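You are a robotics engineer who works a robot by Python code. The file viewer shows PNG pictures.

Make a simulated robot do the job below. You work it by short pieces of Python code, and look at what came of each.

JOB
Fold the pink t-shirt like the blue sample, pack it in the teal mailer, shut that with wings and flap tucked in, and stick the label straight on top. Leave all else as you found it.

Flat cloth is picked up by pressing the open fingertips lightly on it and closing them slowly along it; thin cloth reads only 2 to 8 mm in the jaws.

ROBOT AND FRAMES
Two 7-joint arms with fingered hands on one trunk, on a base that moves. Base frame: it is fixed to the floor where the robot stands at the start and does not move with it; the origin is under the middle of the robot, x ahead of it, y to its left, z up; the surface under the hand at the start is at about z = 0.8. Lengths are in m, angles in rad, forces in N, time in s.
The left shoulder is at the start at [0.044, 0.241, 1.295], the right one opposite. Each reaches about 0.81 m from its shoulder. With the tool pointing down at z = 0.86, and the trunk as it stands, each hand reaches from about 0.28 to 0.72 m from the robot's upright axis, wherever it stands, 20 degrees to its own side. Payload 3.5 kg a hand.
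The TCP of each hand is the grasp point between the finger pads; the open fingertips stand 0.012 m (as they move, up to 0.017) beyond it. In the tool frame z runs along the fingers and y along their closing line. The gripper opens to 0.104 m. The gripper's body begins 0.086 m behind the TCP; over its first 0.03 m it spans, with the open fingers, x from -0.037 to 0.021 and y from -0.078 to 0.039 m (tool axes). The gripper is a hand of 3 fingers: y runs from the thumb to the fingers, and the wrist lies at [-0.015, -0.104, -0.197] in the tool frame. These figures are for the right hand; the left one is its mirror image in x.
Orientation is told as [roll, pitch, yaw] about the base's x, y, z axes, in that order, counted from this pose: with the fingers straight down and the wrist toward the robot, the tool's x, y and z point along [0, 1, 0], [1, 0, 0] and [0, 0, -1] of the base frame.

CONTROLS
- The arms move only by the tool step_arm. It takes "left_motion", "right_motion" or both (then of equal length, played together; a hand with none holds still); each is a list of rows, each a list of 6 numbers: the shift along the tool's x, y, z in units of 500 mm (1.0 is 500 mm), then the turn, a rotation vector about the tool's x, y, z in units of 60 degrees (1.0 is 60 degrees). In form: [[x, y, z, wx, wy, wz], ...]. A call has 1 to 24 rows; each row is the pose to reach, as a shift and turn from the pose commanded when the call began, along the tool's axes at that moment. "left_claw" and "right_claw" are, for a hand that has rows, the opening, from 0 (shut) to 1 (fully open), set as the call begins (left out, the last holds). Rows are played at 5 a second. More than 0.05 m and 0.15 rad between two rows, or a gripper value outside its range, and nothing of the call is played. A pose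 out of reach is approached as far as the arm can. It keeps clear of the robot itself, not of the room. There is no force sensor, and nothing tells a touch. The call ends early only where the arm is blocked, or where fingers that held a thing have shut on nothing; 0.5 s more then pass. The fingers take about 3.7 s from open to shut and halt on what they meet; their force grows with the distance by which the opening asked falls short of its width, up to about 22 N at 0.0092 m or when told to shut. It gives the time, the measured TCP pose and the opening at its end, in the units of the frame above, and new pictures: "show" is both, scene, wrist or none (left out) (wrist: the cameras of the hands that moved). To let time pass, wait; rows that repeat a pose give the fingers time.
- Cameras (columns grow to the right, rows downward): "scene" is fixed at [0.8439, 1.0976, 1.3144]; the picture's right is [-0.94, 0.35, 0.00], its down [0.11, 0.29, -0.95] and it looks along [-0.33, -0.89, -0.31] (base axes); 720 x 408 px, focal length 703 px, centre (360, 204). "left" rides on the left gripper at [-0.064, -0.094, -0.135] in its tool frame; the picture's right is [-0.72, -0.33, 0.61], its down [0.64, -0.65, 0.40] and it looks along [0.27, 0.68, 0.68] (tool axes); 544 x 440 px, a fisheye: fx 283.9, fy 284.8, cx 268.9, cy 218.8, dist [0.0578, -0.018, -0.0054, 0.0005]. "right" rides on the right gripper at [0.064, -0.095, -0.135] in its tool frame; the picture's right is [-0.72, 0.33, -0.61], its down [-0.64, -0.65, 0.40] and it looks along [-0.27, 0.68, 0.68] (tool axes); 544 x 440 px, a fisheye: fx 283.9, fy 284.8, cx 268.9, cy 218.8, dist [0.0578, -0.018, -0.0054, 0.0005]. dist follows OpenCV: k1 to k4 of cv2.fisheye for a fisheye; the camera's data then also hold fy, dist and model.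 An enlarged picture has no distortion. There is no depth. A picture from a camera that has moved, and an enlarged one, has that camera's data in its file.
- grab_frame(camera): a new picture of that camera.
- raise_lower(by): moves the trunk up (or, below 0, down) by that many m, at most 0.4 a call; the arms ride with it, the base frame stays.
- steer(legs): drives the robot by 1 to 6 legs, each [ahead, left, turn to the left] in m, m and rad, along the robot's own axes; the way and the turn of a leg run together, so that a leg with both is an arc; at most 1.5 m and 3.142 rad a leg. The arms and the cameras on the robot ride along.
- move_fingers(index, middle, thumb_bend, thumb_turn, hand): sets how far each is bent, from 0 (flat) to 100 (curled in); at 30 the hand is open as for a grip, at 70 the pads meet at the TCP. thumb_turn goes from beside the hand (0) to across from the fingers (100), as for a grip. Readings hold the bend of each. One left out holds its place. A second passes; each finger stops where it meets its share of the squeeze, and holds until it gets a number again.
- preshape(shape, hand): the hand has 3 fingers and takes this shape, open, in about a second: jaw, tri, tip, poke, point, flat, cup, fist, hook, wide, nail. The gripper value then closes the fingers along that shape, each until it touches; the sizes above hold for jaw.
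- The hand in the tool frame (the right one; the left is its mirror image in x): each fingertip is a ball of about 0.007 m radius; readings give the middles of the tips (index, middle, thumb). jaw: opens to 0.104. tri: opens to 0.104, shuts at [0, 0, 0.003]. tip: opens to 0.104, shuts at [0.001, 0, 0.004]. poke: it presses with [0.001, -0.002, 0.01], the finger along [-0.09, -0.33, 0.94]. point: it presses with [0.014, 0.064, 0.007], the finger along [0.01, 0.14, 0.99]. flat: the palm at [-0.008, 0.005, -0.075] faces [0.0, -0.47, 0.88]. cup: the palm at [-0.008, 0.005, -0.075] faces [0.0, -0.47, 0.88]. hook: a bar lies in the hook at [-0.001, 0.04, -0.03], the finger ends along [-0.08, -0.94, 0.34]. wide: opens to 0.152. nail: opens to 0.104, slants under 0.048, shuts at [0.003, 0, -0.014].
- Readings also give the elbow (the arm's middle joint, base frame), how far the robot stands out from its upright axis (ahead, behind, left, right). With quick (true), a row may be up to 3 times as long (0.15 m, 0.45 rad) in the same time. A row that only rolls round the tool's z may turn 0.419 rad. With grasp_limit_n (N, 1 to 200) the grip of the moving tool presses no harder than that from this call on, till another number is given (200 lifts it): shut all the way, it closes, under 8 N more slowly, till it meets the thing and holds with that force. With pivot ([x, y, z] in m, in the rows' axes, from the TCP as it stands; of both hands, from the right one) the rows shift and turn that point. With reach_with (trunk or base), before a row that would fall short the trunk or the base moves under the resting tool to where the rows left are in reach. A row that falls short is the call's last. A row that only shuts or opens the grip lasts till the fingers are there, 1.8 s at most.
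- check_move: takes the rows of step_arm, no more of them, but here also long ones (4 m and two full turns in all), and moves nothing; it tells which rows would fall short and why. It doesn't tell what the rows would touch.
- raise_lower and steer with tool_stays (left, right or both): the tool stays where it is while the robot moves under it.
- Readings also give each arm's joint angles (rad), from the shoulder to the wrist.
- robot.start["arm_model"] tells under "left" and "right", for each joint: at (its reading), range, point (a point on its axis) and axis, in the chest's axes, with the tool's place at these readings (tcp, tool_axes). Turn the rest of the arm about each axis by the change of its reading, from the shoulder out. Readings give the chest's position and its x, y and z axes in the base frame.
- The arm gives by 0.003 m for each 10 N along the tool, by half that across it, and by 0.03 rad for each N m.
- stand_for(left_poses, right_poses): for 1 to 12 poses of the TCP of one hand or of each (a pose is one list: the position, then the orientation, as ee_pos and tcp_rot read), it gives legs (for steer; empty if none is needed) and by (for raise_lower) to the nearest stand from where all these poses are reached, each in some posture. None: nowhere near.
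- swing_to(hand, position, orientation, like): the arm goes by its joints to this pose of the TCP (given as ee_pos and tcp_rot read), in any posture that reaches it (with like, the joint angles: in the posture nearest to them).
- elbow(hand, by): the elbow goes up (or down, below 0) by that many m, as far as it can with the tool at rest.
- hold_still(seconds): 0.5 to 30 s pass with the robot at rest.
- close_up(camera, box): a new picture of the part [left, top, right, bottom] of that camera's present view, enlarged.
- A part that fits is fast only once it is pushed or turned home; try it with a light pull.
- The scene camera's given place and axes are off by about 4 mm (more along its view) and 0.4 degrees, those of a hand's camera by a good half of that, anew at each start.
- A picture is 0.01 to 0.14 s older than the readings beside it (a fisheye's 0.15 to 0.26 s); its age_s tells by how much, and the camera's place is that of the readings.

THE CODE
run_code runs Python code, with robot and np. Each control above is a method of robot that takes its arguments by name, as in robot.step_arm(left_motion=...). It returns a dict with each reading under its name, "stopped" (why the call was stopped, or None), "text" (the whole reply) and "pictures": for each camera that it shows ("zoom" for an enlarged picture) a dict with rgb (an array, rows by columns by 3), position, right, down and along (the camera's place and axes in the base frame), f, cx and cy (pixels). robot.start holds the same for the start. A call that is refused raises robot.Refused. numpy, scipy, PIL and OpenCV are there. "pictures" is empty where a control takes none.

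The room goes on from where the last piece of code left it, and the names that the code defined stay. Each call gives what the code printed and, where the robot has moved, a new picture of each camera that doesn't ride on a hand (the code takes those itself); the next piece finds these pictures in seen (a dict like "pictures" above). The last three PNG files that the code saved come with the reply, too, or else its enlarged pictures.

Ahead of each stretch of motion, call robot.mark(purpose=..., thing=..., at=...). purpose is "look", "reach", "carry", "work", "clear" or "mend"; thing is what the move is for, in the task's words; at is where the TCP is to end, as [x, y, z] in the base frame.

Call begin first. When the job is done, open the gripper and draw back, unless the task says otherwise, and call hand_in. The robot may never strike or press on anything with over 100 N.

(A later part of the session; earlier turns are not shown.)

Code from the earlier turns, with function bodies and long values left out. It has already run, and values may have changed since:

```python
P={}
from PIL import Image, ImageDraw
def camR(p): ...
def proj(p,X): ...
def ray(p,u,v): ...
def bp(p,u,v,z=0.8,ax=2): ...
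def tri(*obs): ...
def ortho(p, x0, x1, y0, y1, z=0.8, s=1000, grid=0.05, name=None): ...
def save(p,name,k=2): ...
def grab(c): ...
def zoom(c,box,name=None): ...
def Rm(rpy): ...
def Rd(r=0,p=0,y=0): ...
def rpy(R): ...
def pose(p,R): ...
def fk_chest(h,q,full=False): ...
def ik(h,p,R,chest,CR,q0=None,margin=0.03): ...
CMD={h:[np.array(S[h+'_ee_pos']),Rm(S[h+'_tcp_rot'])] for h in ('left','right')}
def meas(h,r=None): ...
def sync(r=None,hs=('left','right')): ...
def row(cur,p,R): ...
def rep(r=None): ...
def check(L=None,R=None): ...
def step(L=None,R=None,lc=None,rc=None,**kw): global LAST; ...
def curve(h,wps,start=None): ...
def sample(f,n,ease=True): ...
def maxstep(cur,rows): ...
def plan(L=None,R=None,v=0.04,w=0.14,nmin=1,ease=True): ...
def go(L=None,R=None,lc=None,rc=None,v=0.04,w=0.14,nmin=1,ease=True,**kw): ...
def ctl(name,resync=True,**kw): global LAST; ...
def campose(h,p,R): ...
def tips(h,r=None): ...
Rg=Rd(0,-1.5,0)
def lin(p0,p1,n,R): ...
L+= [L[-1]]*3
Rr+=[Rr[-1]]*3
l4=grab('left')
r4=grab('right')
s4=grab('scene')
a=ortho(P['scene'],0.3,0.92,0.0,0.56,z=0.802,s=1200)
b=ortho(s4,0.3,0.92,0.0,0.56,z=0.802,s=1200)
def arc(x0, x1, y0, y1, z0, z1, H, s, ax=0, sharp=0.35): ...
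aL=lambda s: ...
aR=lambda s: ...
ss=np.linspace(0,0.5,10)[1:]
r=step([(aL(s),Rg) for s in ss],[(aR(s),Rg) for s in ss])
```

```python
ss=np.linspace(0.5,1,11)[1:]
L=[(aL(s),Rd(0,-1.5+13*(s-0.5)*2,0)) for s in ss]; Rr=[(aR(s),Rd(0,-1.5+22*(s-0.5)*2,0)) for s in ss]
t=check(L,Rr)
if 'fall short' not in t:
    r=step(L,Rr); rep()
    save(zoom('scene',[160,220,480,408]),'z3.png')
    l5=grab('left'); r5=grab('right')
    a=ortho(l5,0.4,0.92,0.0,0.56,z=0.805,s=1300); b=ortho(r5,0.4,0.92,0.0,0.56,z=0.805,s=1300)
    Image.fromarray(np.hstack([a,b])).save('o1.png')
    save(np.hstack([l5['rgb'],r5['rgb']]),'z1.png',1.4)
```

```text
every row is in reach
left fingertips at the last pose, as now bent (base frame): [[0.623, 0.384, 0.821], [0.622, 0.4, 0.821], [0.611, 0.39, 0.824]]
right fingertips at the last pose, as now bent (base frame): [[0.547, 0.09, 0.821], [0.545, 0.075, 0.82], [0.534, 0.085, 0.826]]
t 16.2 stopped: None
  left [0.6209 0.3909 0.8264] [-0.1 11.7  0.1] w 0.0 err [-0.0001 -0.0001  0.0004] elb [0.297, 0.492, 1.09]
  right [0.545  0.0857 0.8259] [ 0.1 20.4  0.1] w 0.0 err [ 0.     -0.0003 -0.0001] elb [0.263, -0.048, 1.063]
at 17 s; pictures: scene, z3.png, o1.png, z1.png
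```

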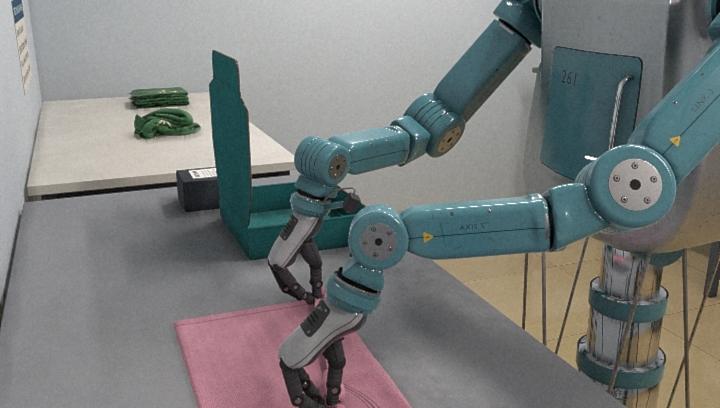

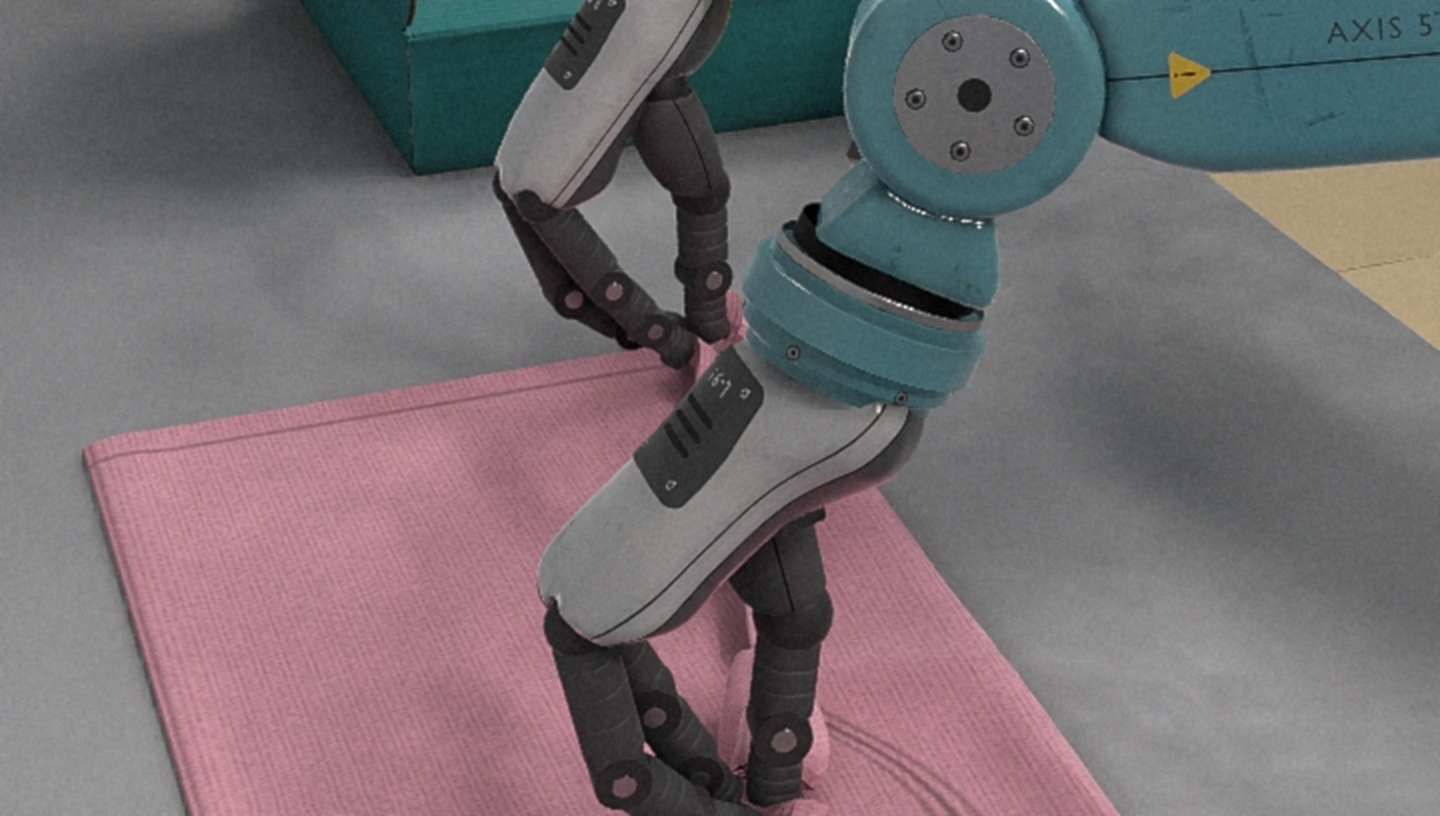

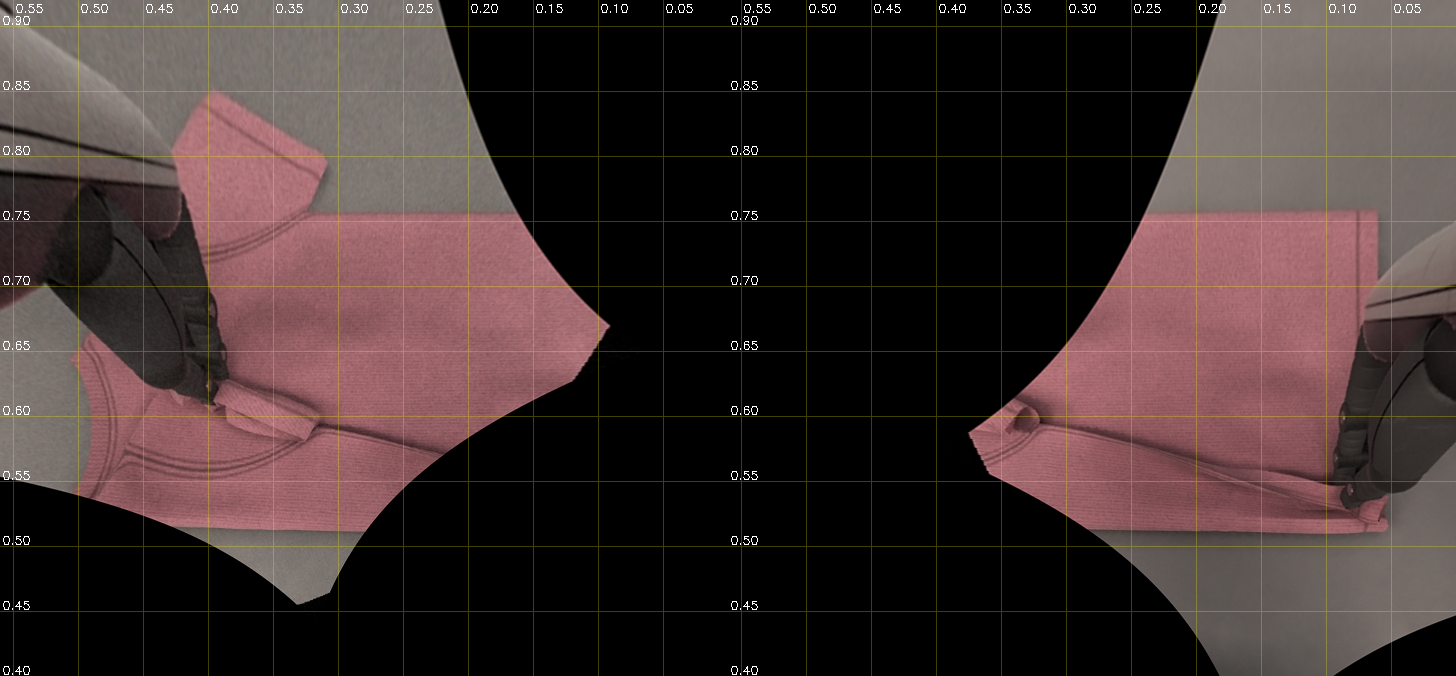

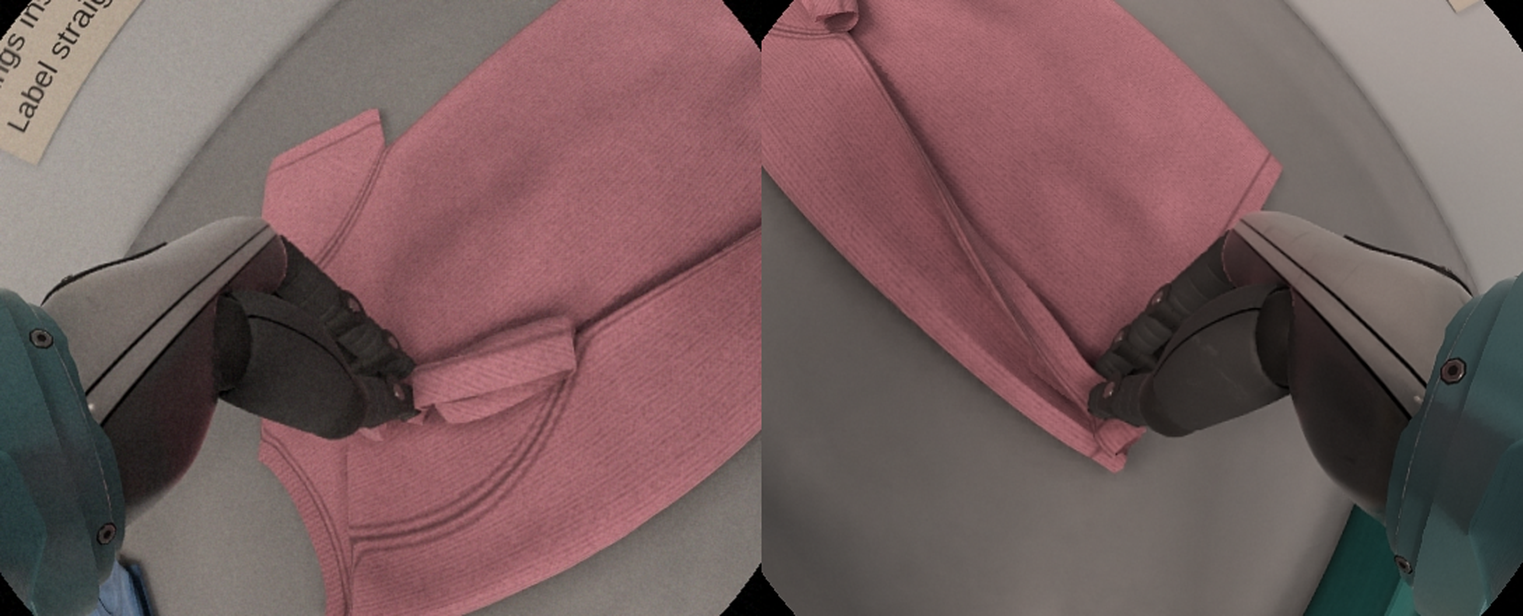

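```python
robot.mark(purpose='clear',thing='pink t-shirt, near side',at=[0.65,0.39,0.90])
RL=CMD['left'][1]; RR=CMD['right'][1]
L=lin([0.621,0.391,0.826],[0.633,0.391,0.828],4,RL); Rr=lin([0.545,0.086,0.826],[0.557,0.086,0.828],4,RR)
fl,_=curve('left',[([0.648,0.391,0.85],Rd(0,4,0)),([0.65,0.391,0.90],Rd(0,-5,0))],start=L[-1])
fr,_=curve('right',[([0.585,0.086,0.845],Rd(0,12,0)),([0.63,0.088,0.90],Rd(0,-5,0))],start=Rr[-1])
L+=sample(fl,7);Rr+=sample(fr,7)
t=check(L,Rr)
if 'fall short' not in t:
    r=step(L,Rr,0.32,0.29); rep()
    l5=grab('left'); r5=grab('right')
    a=ortho(l5,0.4,0.92,0.0,0.56,z=0.803,s=1300); b=ortho(r5,0.4,0.92,0.0,0.56,z=0.803,s=1300)
    Image.fromarray(np.hstack([a,b])).save('o1.png')
    save(np.hstack([l5['rgb'],r5['rgb']]),'z1.png',1.4)
    sc=grab('scene'); save(sc,'scene.png')
```

```text
every row is in reach
left fingertips at the last pose, as now bent (base frame): [[0.653, 0.384, 0.896], [0.652, 0.4, 0.895], [0.64, 0.39, 0.895]]
right fingertips at the last pose, as now bent (base frame): [[0.634, 0.092, 0.896], [0.632, 0.077, 0.895], [0.62, 0.087, 0.895]]
t 19.8 stopped: None
  left [0.6496 0.3912 0.8994] [-0.1 -4.9  0.1] w 0.0333 err [-0.0004  0.0002 -0.0006] elb [0.274, 0.521, 1.072]
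  right [0.6302 0.0869 0.8999] [ 0.2 -4.9  0. ] w 0.03 err [ 0.0002 -0.0011 -0.0001] elb [0.264, -0.063, 1.069]
at 20 s; pictures: scene, o1.png, z1.png, scene.png
```

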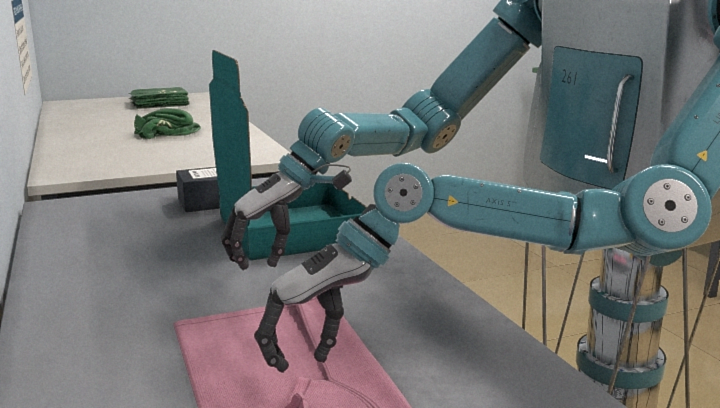

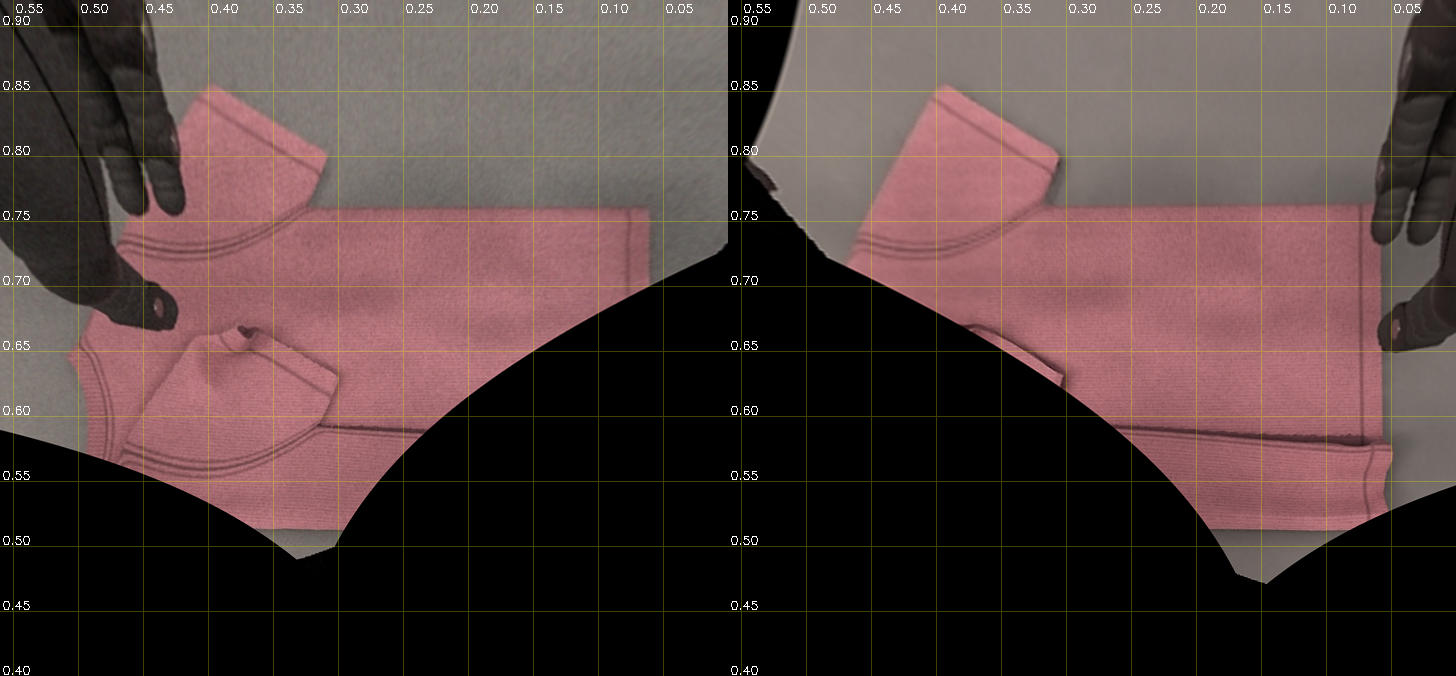

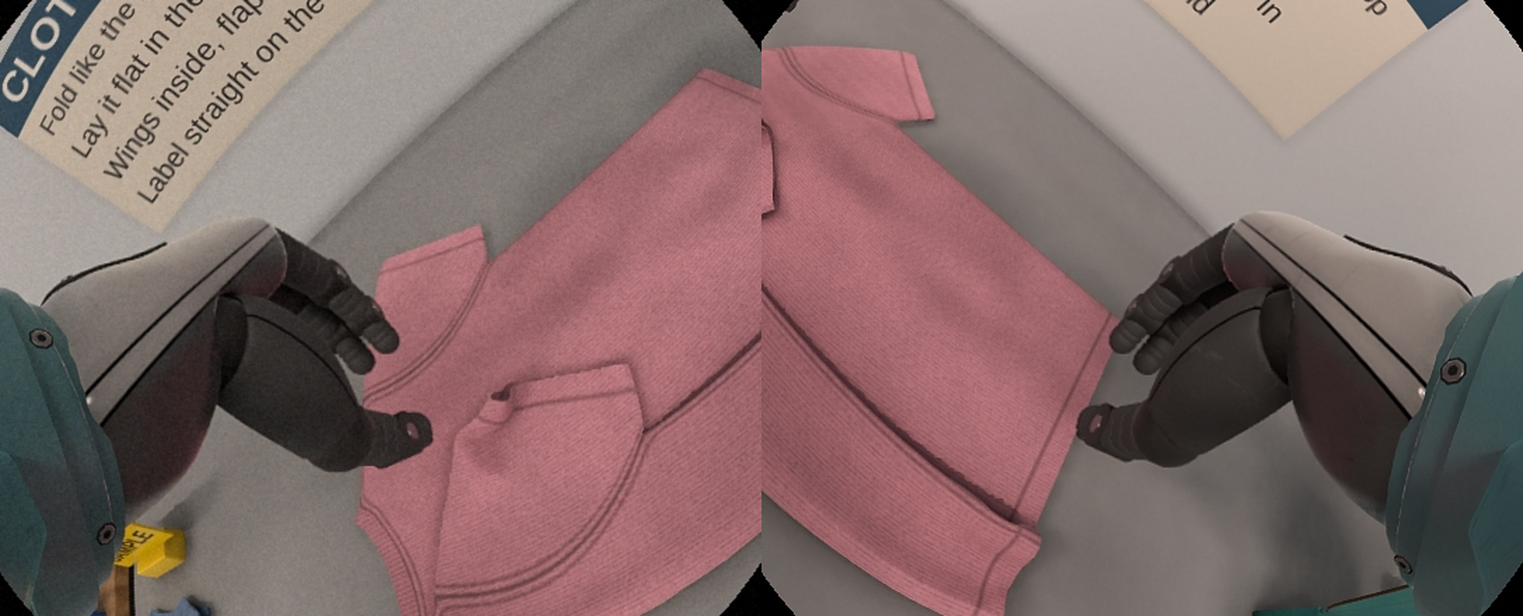

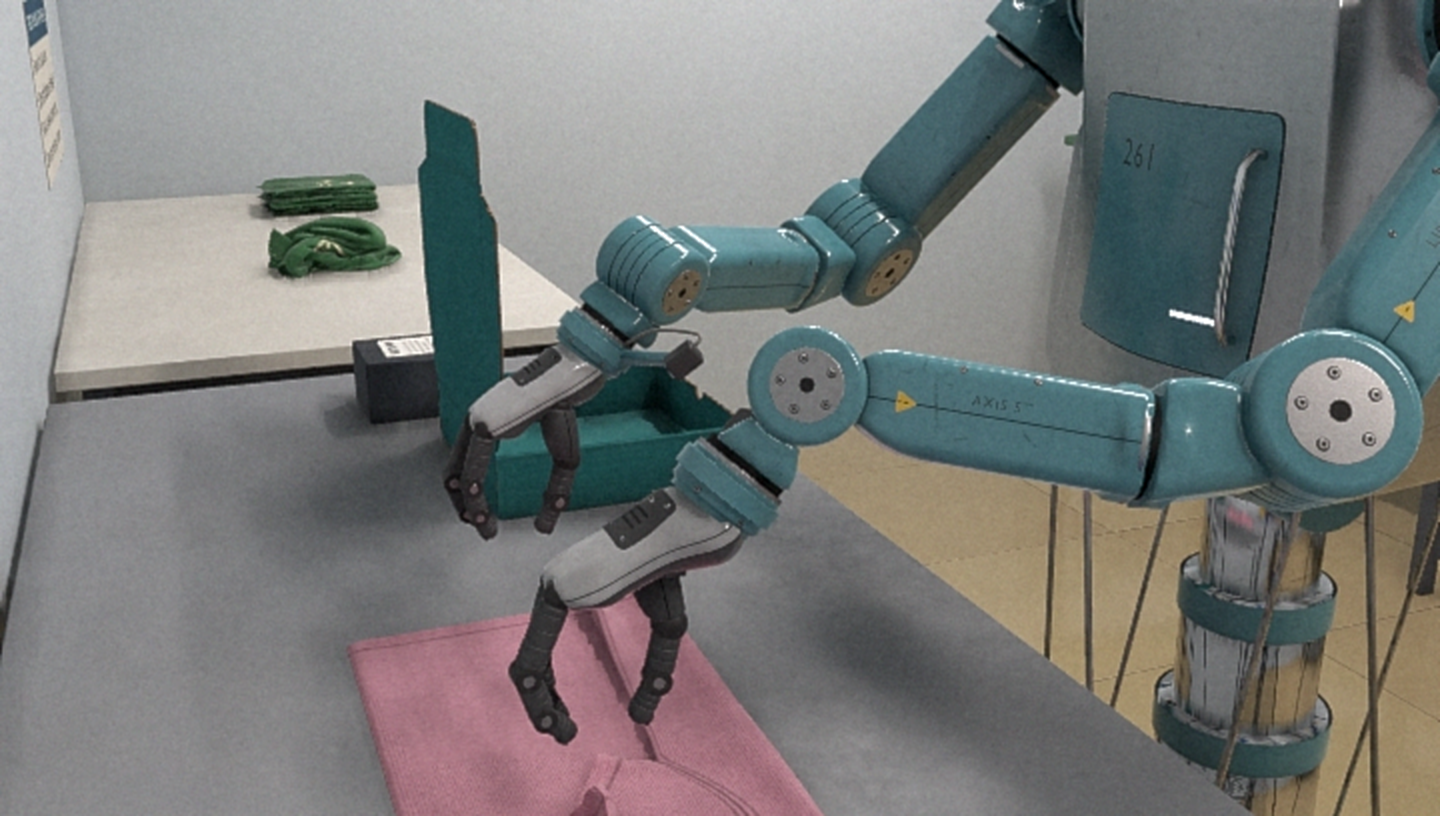

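```python
s0=P['scene']; s1=dict(sc); s1['position']=sc['position']-np.array([0.030,0.2406,0])
print('door LL',tri((s0,963/2,266/2),(s1,1081/2,319/2)))
print('door UL',tri((s0,986/2,72/2),(s1,1111/2,94/2)))
print('handle top',tri((s0,1086/2,118/2),(s1,1254/2,153/2)))
# rods: intersect the planes through the two image lines
def rodline(a,b):
    out=[]
    for z in (0.6,0.7,0.8,0.9):
        A=[];B=[]
        for s,(p,q) in ((s0,a),(s1,b)):
            n=np.cross(ray(s,p[0]/2,p[1]/2),ray(s,q[0]/2,q[1]/2)); A.append(n[:2]); B.append(n@s['position']-n[2]*z)
        out.append(np.linalg.solve(A,B).round(3).tolist()+[z])
    return out
print(rodline(((947,405),(946,575)),((1054,487),(1049,650))))
print(rodline(((968,405),(972,600)),((1087,490),(1090,685))))
print(rodline(((1122,408),(1066,665)),((1295,512),(1223,780))))
for lp,rp in (([0.822,0.39,0.812],[0.737,0.088,0.812]),):
    print(robot.stand_for(left_poses=[pose(lp,Rg),pose([0.57,0.39,0.826],Rd(0,-20,0))],right_poses=[pose(rp,Rg)])['text'])
    check([(lp,Rg)],[(rp,Rg)])
```

```text
door LL (array([ 0.1425, -0.0967,  1.0196]), [0.0037, 0.0037])
door UL (array([ 0.1311, -0.0956,  1.2042]), [0.0012, 0.0012])
handle top (array([0.1349, 0.0771, 1.1799]), [0.0016, 0.0016])
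[[0.142, -0.093, 0.6], [0.146, -0.095, 0.7], [0.15, -0.097, 0.8], [0.154, -0.099, 0.9]]
[[0.192, 0.055, 0.6], [0.186, 0.029, 0.7], [0.18, 0.004, 0.8], [0.174, -0.022, 0.9]]
[[0.157, 0.127, 0.6], [0.148, 0.133, 0.7], [0.138, 0.139, 0.8], [0.129, 0.145, 0.9]]
legs: [[0.15, -0.075, 0.0]]
by: -0.1
left hand would fall short: row 1 (row 1: the arm is stretched; short by 0.119 m and 0.035 rad; the last pose is in reach with the trunk moved by -0.35 m; with reach_with the robot looks for a place from which the rows are in reach)
right hand would fall short: row 1 (row 1: the arm is stretched; short by 0.045 m and 0.017 rad; the last pose is in reach with the trunk moved by -0.15 m; with reach_with the robot looks for a place from which the rows are in reach)
left fingertips at the last pose, as now bent (base frame): [[0.846, 0.384, 0.808], [0.846, 0.401, 0.808], [0.797, 0.39, 0.808]]
right fingertips at the last pose, as now bent (base frame): [[0.759, 0.093, 0.808], [0.759, 0.076, 0.808], [0.714, 0.087, 0.808]]
at 20 s; pictures: scene
```

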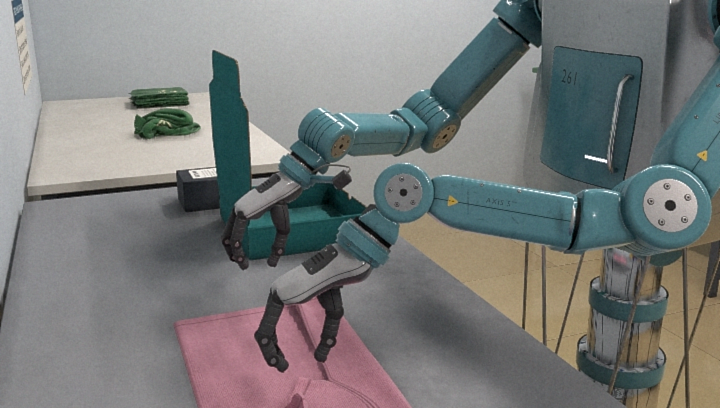

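```python
robot.mark(purpose='reach',thing='pink t-shirt, far sleeve and hem corner',at=[0.818,0.39,0.813])
r=ctl('raise_lower',by=-0.16,tool_stays='both'); print(r['text'])
sc=grab('scene'); save(sc,'scene.png')
```

```text
clock: 22.8
left_ee_pos: [0.6501, 0.3914, 0.901]
left_tcp_rot: [-0.002, -0.087, 0.003]
left_grip_width: 0.0333
left_shape: jaw
left_bend: [57.0, 57.0, 57.0, 100.0]
left_fingertips: [[-0.0057, 0.024, 0.0042], [0.0107, 0.024, 0.0038], [-0.0001, -0.0247, 0.003]]
left_joint angles: [0.941, 0.244, -0.501, 1.731, 0.222, -1.625, 0.525]
left_elbow: [0.338, 0.541, 0.934]
right_ee_pos: [0.6299, 0.0871, 0.9006]
right_tcp_rot: [0.003, -0.087, 0.0]
right_grip_width: 0.03
right_shape: jaw
right_bend: [59.0, 58.0, 59.0, 100.0]
right_fingertips: [[0.0059, 0.0219, 0.0043], [-0.0108, 0.0221, 0.0042], [0.0006, -0.0235, 0.0034]]
right_joint angles: [0.927, 0.319, -0.553, 1.827, 0.276, -1.655, 0.602]
right_elbow: [0.331, -0.08, 0.934]
trunk travel left (down, up): [-0.231, 0.523]
robot x, y, heading: [0.0308, 0.2419, 0.002]
stands out: [0.68, 0.24, 0.37, 0.39]
chest position: [0.098, 0.2405, 1.137]
chest axes: [[0.9819, 0.0, -0.1893], [0.0, 1.0, 0.0], [0.1893, 0.0, 0.9819]]
at 23 s; pictures: scene, scene.png
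```

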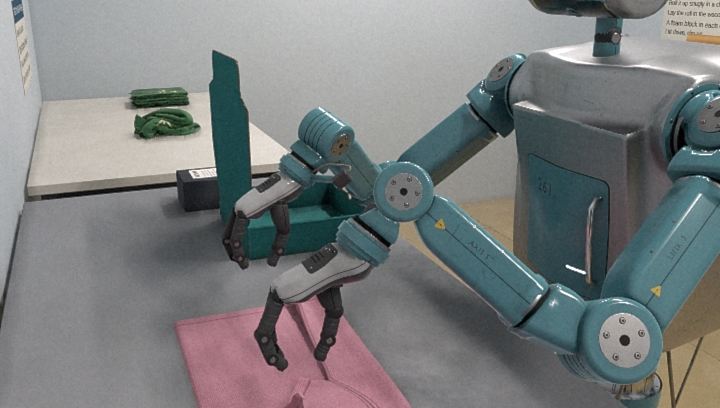

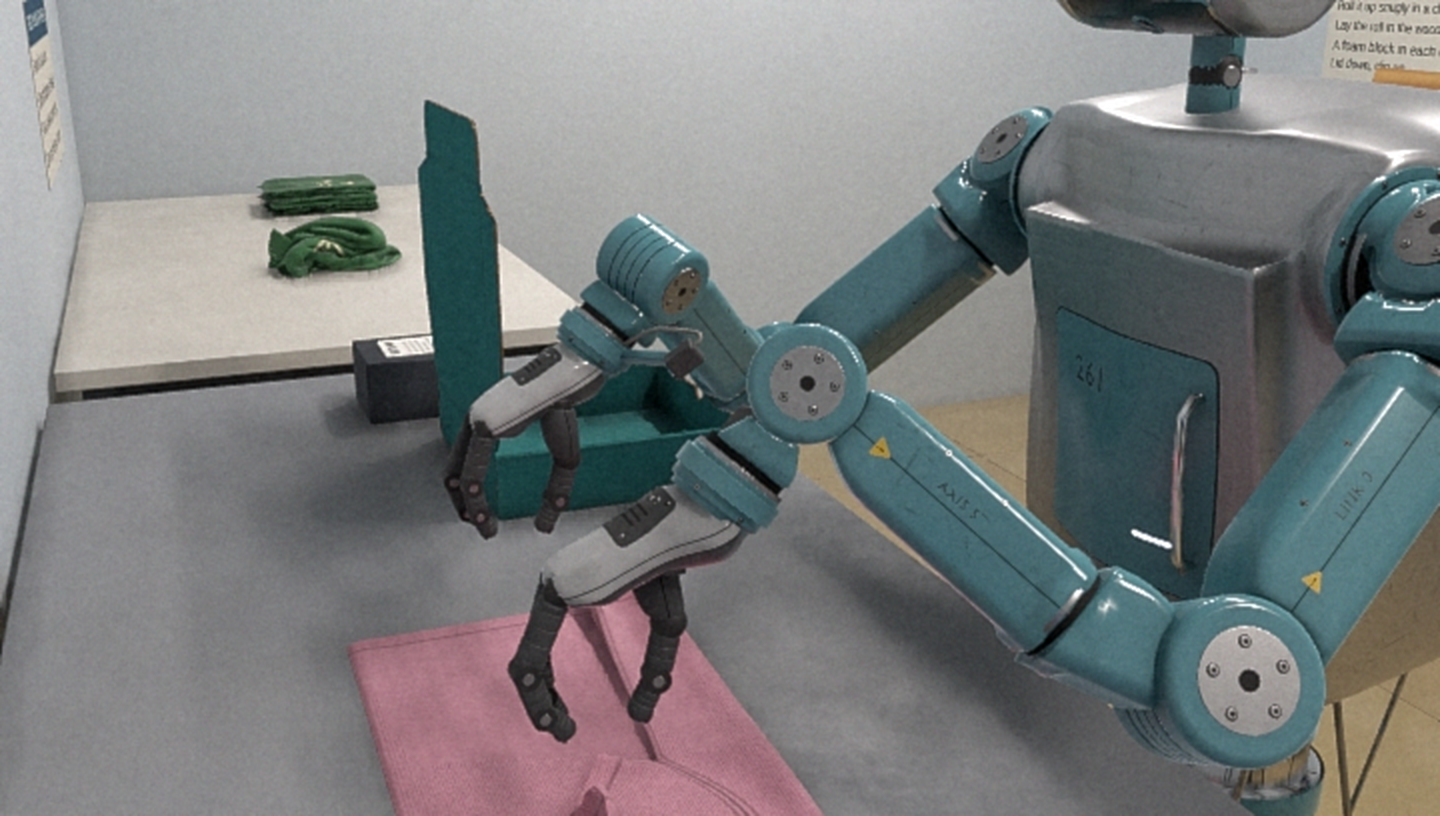

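```python
r=ctl('steer',legs=[[0.035,0.03,-0.08]]); rep(); print(r['robot x, y, heading'],r['chest position'],r['stopped'])
check([([0.74,0.39,0.87],Rg),([0.819,0.39,0.83],Rg),([0.819,0.39,0.812],Rg)],[([0.70,0.088,0.87],Rg),([0.737,0.088,0.83],Rg),([0.737,0.088,0.812],Rg)])
l5=grab('left'); r5=grab('right')
a=ortho(l5,0.5,0.92,0.0,0.56,z=0.803,s=1400); b=ortho(r5,0.5,0.92,0.0,0.56,z=0.803,s=1400)
Image.fromarray(np.hstack([a,b])).save('o1.png')
```

```text
t 23.9 stopped: None
  left [0.6962 0.3702 0.8995] [-0.1 -4.9 -4.4] w 0.0333 err [0. 0. 0.] elb [0.396, 0.544, 0.933]
  right [0.652  0.0688 0.8994] [ 0.2 -4.9 -4.5] w 0.03 err [0. 0. 0.] elb [0.34, -0.074, 0.933]
[0.0687, 0.2683, -0.078] [0.1341, 0.2638, 1.1369] None
every row is in reach
left fingertips at the last pose, as now bent (base frame): [[0.843, 0.384, 0.809], [0.843, 0.401, 0.809], [0.794, 0.39, 0.809]]
right fingertips at the last pose, as now bent (base frame): [[0.759, 0.095, 0.809], [0.759, 0.078, 0.809], [0.714, 0.089, 0.809]]
at 24 s; pictures: scene, o1.png
```

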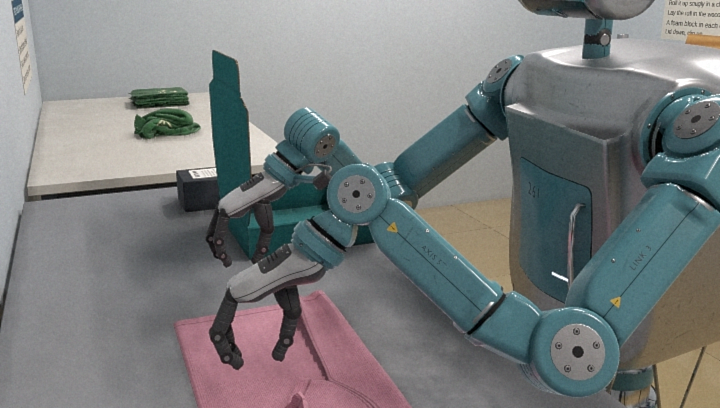

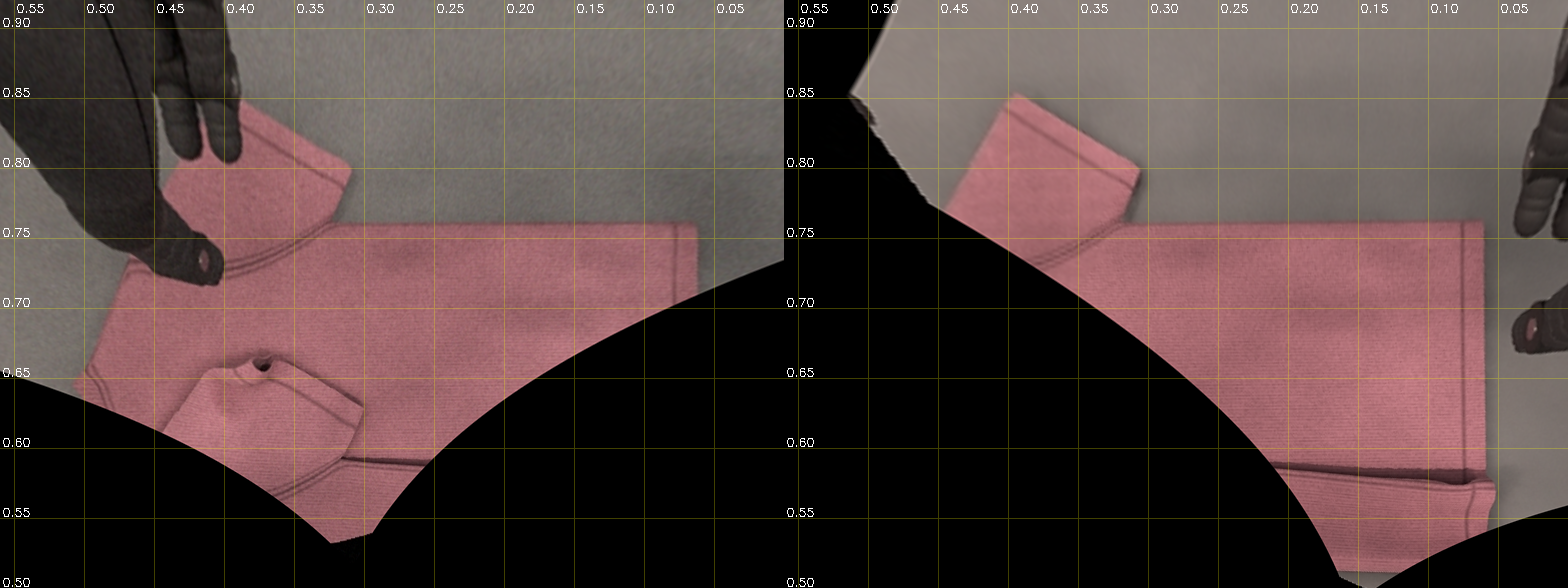

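```python
robot.mark(purpose='reach',thing='pink t-shirt, far sleeve and hem corner',at=[0.814,0.389,0.812])
fl,_=curve('left',[([0.79,0.387,0.865],Rg),([0.814,0.389,0.826],Rg)]); fr,_=curve('right',[([0.72,0.087,0.865],Rg),([0.735,0.090,0.826],Rg)])
L=sample(fl,7)+lin([0.814,0.389,0.826],[0.814,0.389,0.8118],3,Rg); Rr=sample(fr,7)+lin([0.735,0.090,0.826],[0.735,0.090,0.8118],3,Rg)
r=step(L,Rr); rep(); print(tips('left').tolist(),tips('right').tolist())
ok=all(0.0003<r[h+'_ee_pos'][2]-CMD[h][0][2]<0.003 for h in ('left','right')); print(ok)
if ok:
    robot.mark(purpose='work',thing='pink t-shirt, pinch far side',at=[0.80,0.389,0.812])
    L=lin([0.814,0.389,0.8118],[0.800,0.389,0.8122],3,Rg); L+=[L[-1]]*4
    Rr=lin([0.735,0.090,0.8118],[0.722,0.090,0.8122],3,Rg); Rr+=[Rr[-1]]*4
    r=step(L,Rr,0,0); rep(); print(tips('left').tolist(),tips('right').tolist())
l5=grab('left'); r5=grab('right')
a=ortho(l5,0.5,0.92,0.0,0.56,z=0.803,s=1400); b=ortho(r5,0.5,0.92,0.0,0.56,z=0.803,s=1400)
Image.fromarray(np.hstack([a,b])).save('o1.png')
a=zoom('left',[220,190,360,330]); b=zoom('right',[190,200,330,340]); save(np.hstack([a['rgb'],b['rgb']]),'z1.png',1.2)
save(zoom('scene',[60,250,400,408]),'z3.png')
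```

```text
t 26.4 stopped: None
  left [0.8142 0.3891 0.8138] [ 0.1 -1.6  0. ] w 0.0334 err [0.0002 0.0001 0.002 ] elb [0.442, 0.498, 0.994]
  right [0.7349 0.09   0.8139] [ 0.1 -1.7 -0.1] w 0.0302 err [-0.0001  0.      0.0021] elb [0.371, -0.028, 0.951]
[[0.8383, 0.3834, 0.8103], [0.8383, 0.3998, 0.8107], [0.7896, 0.389, 0.8101]] [[0.7569, 0.0959, 0.8103], [0.7571, 0.0792, 0.8103], [0.7115, 0.0907, 0.8098]]
True
t 28.4 stopped: None
  left [0.7994 0.3888 0.8142] [ 0.1 -1.6  0.1] w 0.0 err [-0.0006 -0.0002  0.002 ] elb [0.432, 0.509, 0.978]
  right [0.7221 0.0904 0.8149] [ 0.2 -1.7 -0.2] w 0.0 err [0.0001 0.0004 0.0027] elb [0.363, -0.034, 0.943]
[[0.8024, 0.3838, 0.8102], [0.8011, 0.3997, 0.8095], [0.789, 0.3897, 0.8095]] [[0.7262, 0.0978, 0.81], [0.7251, 0.0792, 0.8084], [0.7109, 0.0901, 0.8112]]
at 29 s; pictures: scene, o1.png, z1.png, z3.png
```

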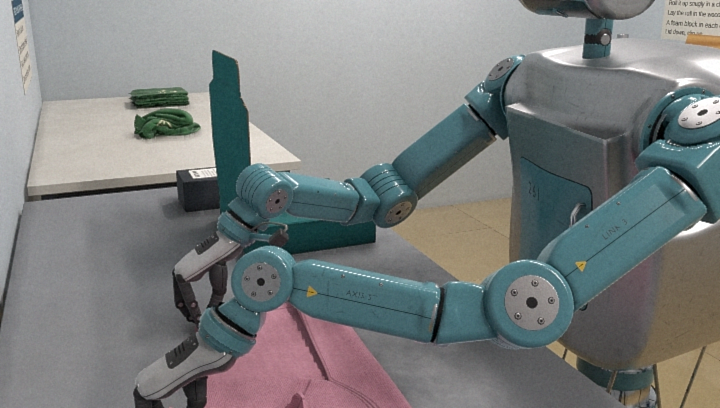

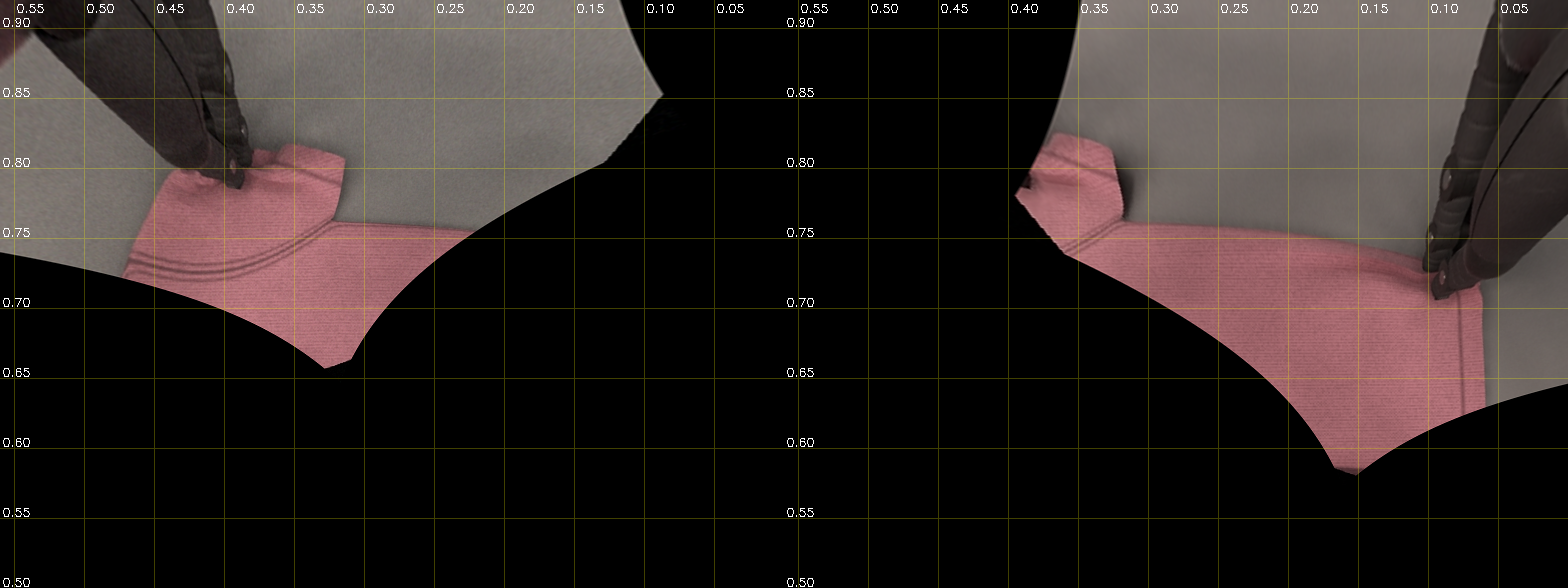

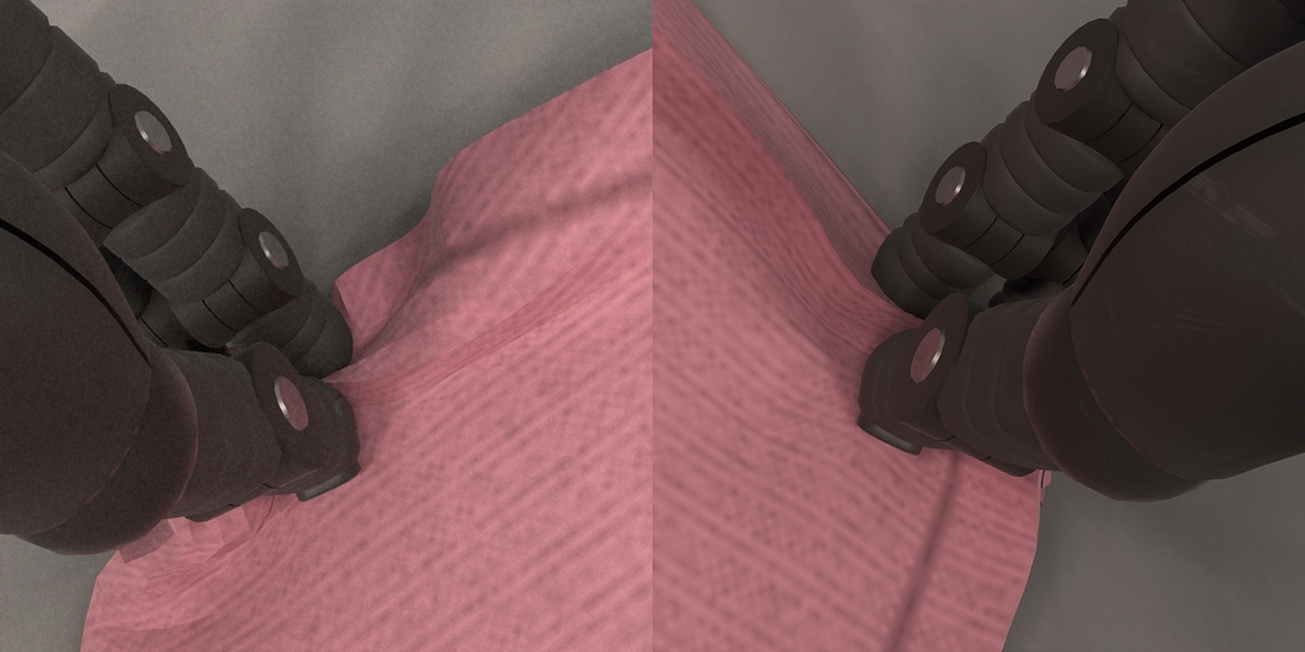

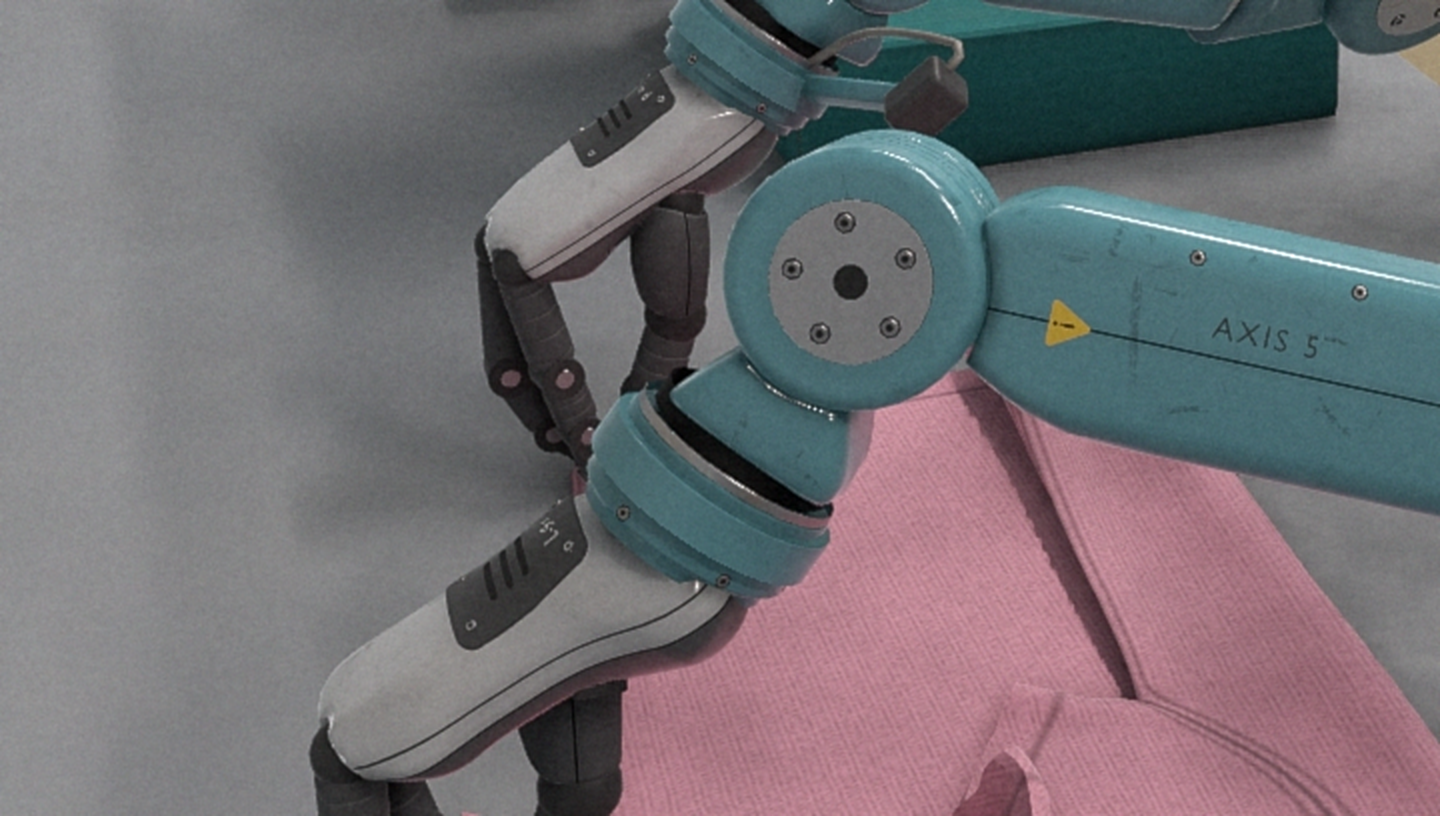

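```python
robot.mark(purpose='work',thing='pink t-shirt, fold far side',at=[0.614,0.389,0.832])
aL=lambda s:arc(0.800,0.616,0.389,0.389,0.814,0.832,0.095,s)
aR=lambda s:arc(0.722,0.674,0.090,0.090,0.814,0.826,0.033,s)
ss=np.linspace(0,0.5,9)[1:]
r=step([(aL(s),Rd(0,-1.5-8*s,0)) for s in ss],[(aR(s),Rd(0,-1.5-12*s,0)) for s in ss]); rep()
save(zoom('scene',[60,220,400,408]),'z3.png',1.5)
l5=grab('left'); r5=grab('right');save(np.hstack([l5['rgb'],r5['rgb']]),'z1.png',1.4)
```

```text
t 31.2 stopped: None
  left [0.708  0.3887 0.9183] [ 0.  -5.5  0.1] w 0.0 err [-0.     -0.0003  0.0003] elb [0.408, 0.557, 0.951]
  right [0.6979 0.0903 0.8528] [ 0.1 -7.3 -0.2] w 0.0 err [-0.0001  0.0003 -0.0002] elb [0.344, -0.053, 0.928]
at 31 s; pictures: scene, z3.png, z1.png
```

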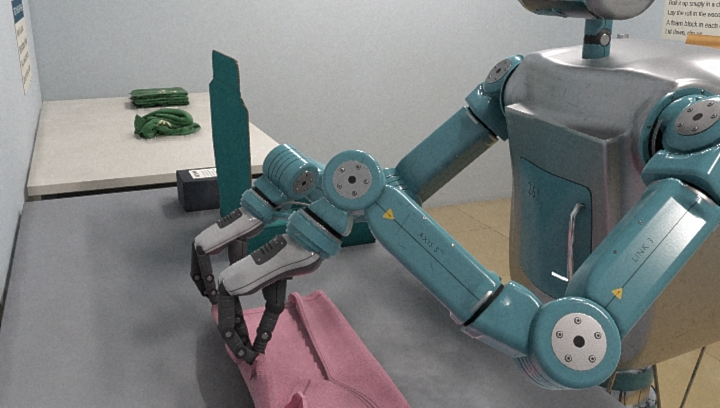

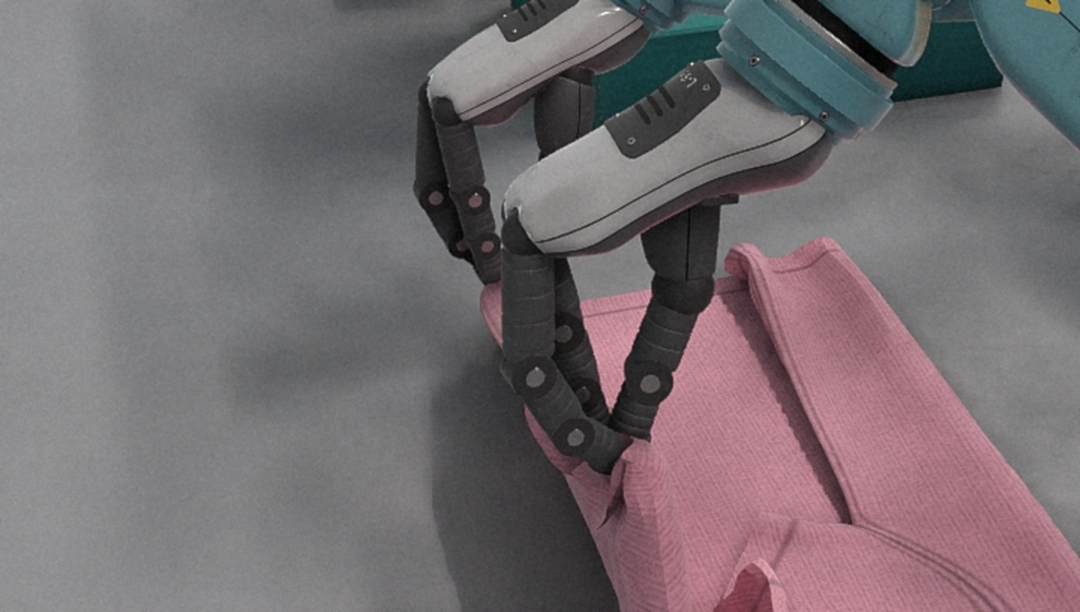

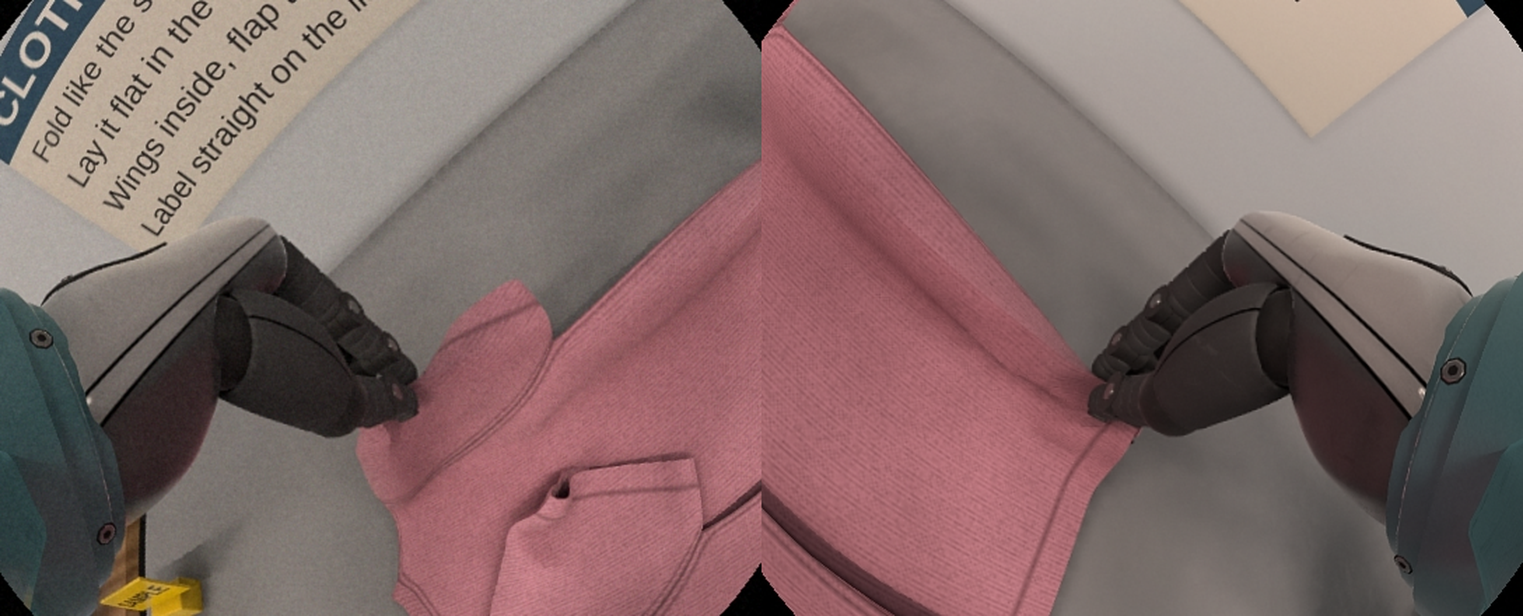

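```python
r=ctl('raise_lower',by=0.11,tool_stays='both'); rep(); print(r['chest position'])
ss=np.linspace(0.5,1,10)[1:]
L=[(aL(s),Rd(0,-5.5-2*12*(s-.5),0)) for s in ss]; Rr=[(aR(s),Rd(0,-7.5-2*17*(s-.5),0)) for s in ss]
t=check(L,Rr)
if 'fall short' not in t and not r['stopped']:
    r=step(L,Rr); rep()
save(zoom('scene',[160,220,480,408]),'z3.png',1.6)
l5=grab('left'); r5=grab('right')
a=ortho(l5,0.45,0.8,0.0,0.56,z=0.806,s=1400); b=ortho(r5,0.45,0.8,0.0,0.56,z=0.806,s=1400)
Image.fromarray(np.hstack([a,b])).save('o1.png')
save(np.hstack([l5['rgb'],r5['rgb']]),'z1.png',1.4)
```

```text
t 33.5 stopped: None
  left [0.708  0.3885 0.9173] [ 0.  -5.5  0.1] w 0.0 err [0. 0. 0.] elb [0.357, 0.552, 1.039]
  right [0.698  0.0908 0.852 ] [ 0.2 -7.2 -0.2] w 0.0 err [0. 0. 0.] elb [0.31, -0.029, 1.031]
[0.1011, 0.2664, 1.2464]
every row is in reach
left fingertips at the last pose, as now bent (base frame): [[0.619, 0.384, 0.83], [0.618, 0.401, 0.828], [0.608, 0.391, 0.826]]
right fingertips at the last pose, as now bent (base frame): [[0.678, 0.097, 0.825], [0.679, 0.081, 0.823], [0.665, 0.09, 0.819]]
t 36.1 stopped: None
  left [0.6158 0.3895 0.8328] [ -0.1 -17.4   0. ] w 0.0 err [-0.0002  0.0005  0.0008] elb [0.247, 0.589, 0.974]
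  right [0.6738 0.0894 0.8266] [  0.  -24.6   0.4] w 0.0 err [-0.0002 -0.0006  0.0006] elb [0.241, -0.039, 0.983]
at 36 s; pictures: scene, z3.png, o1.png, z1.png
```

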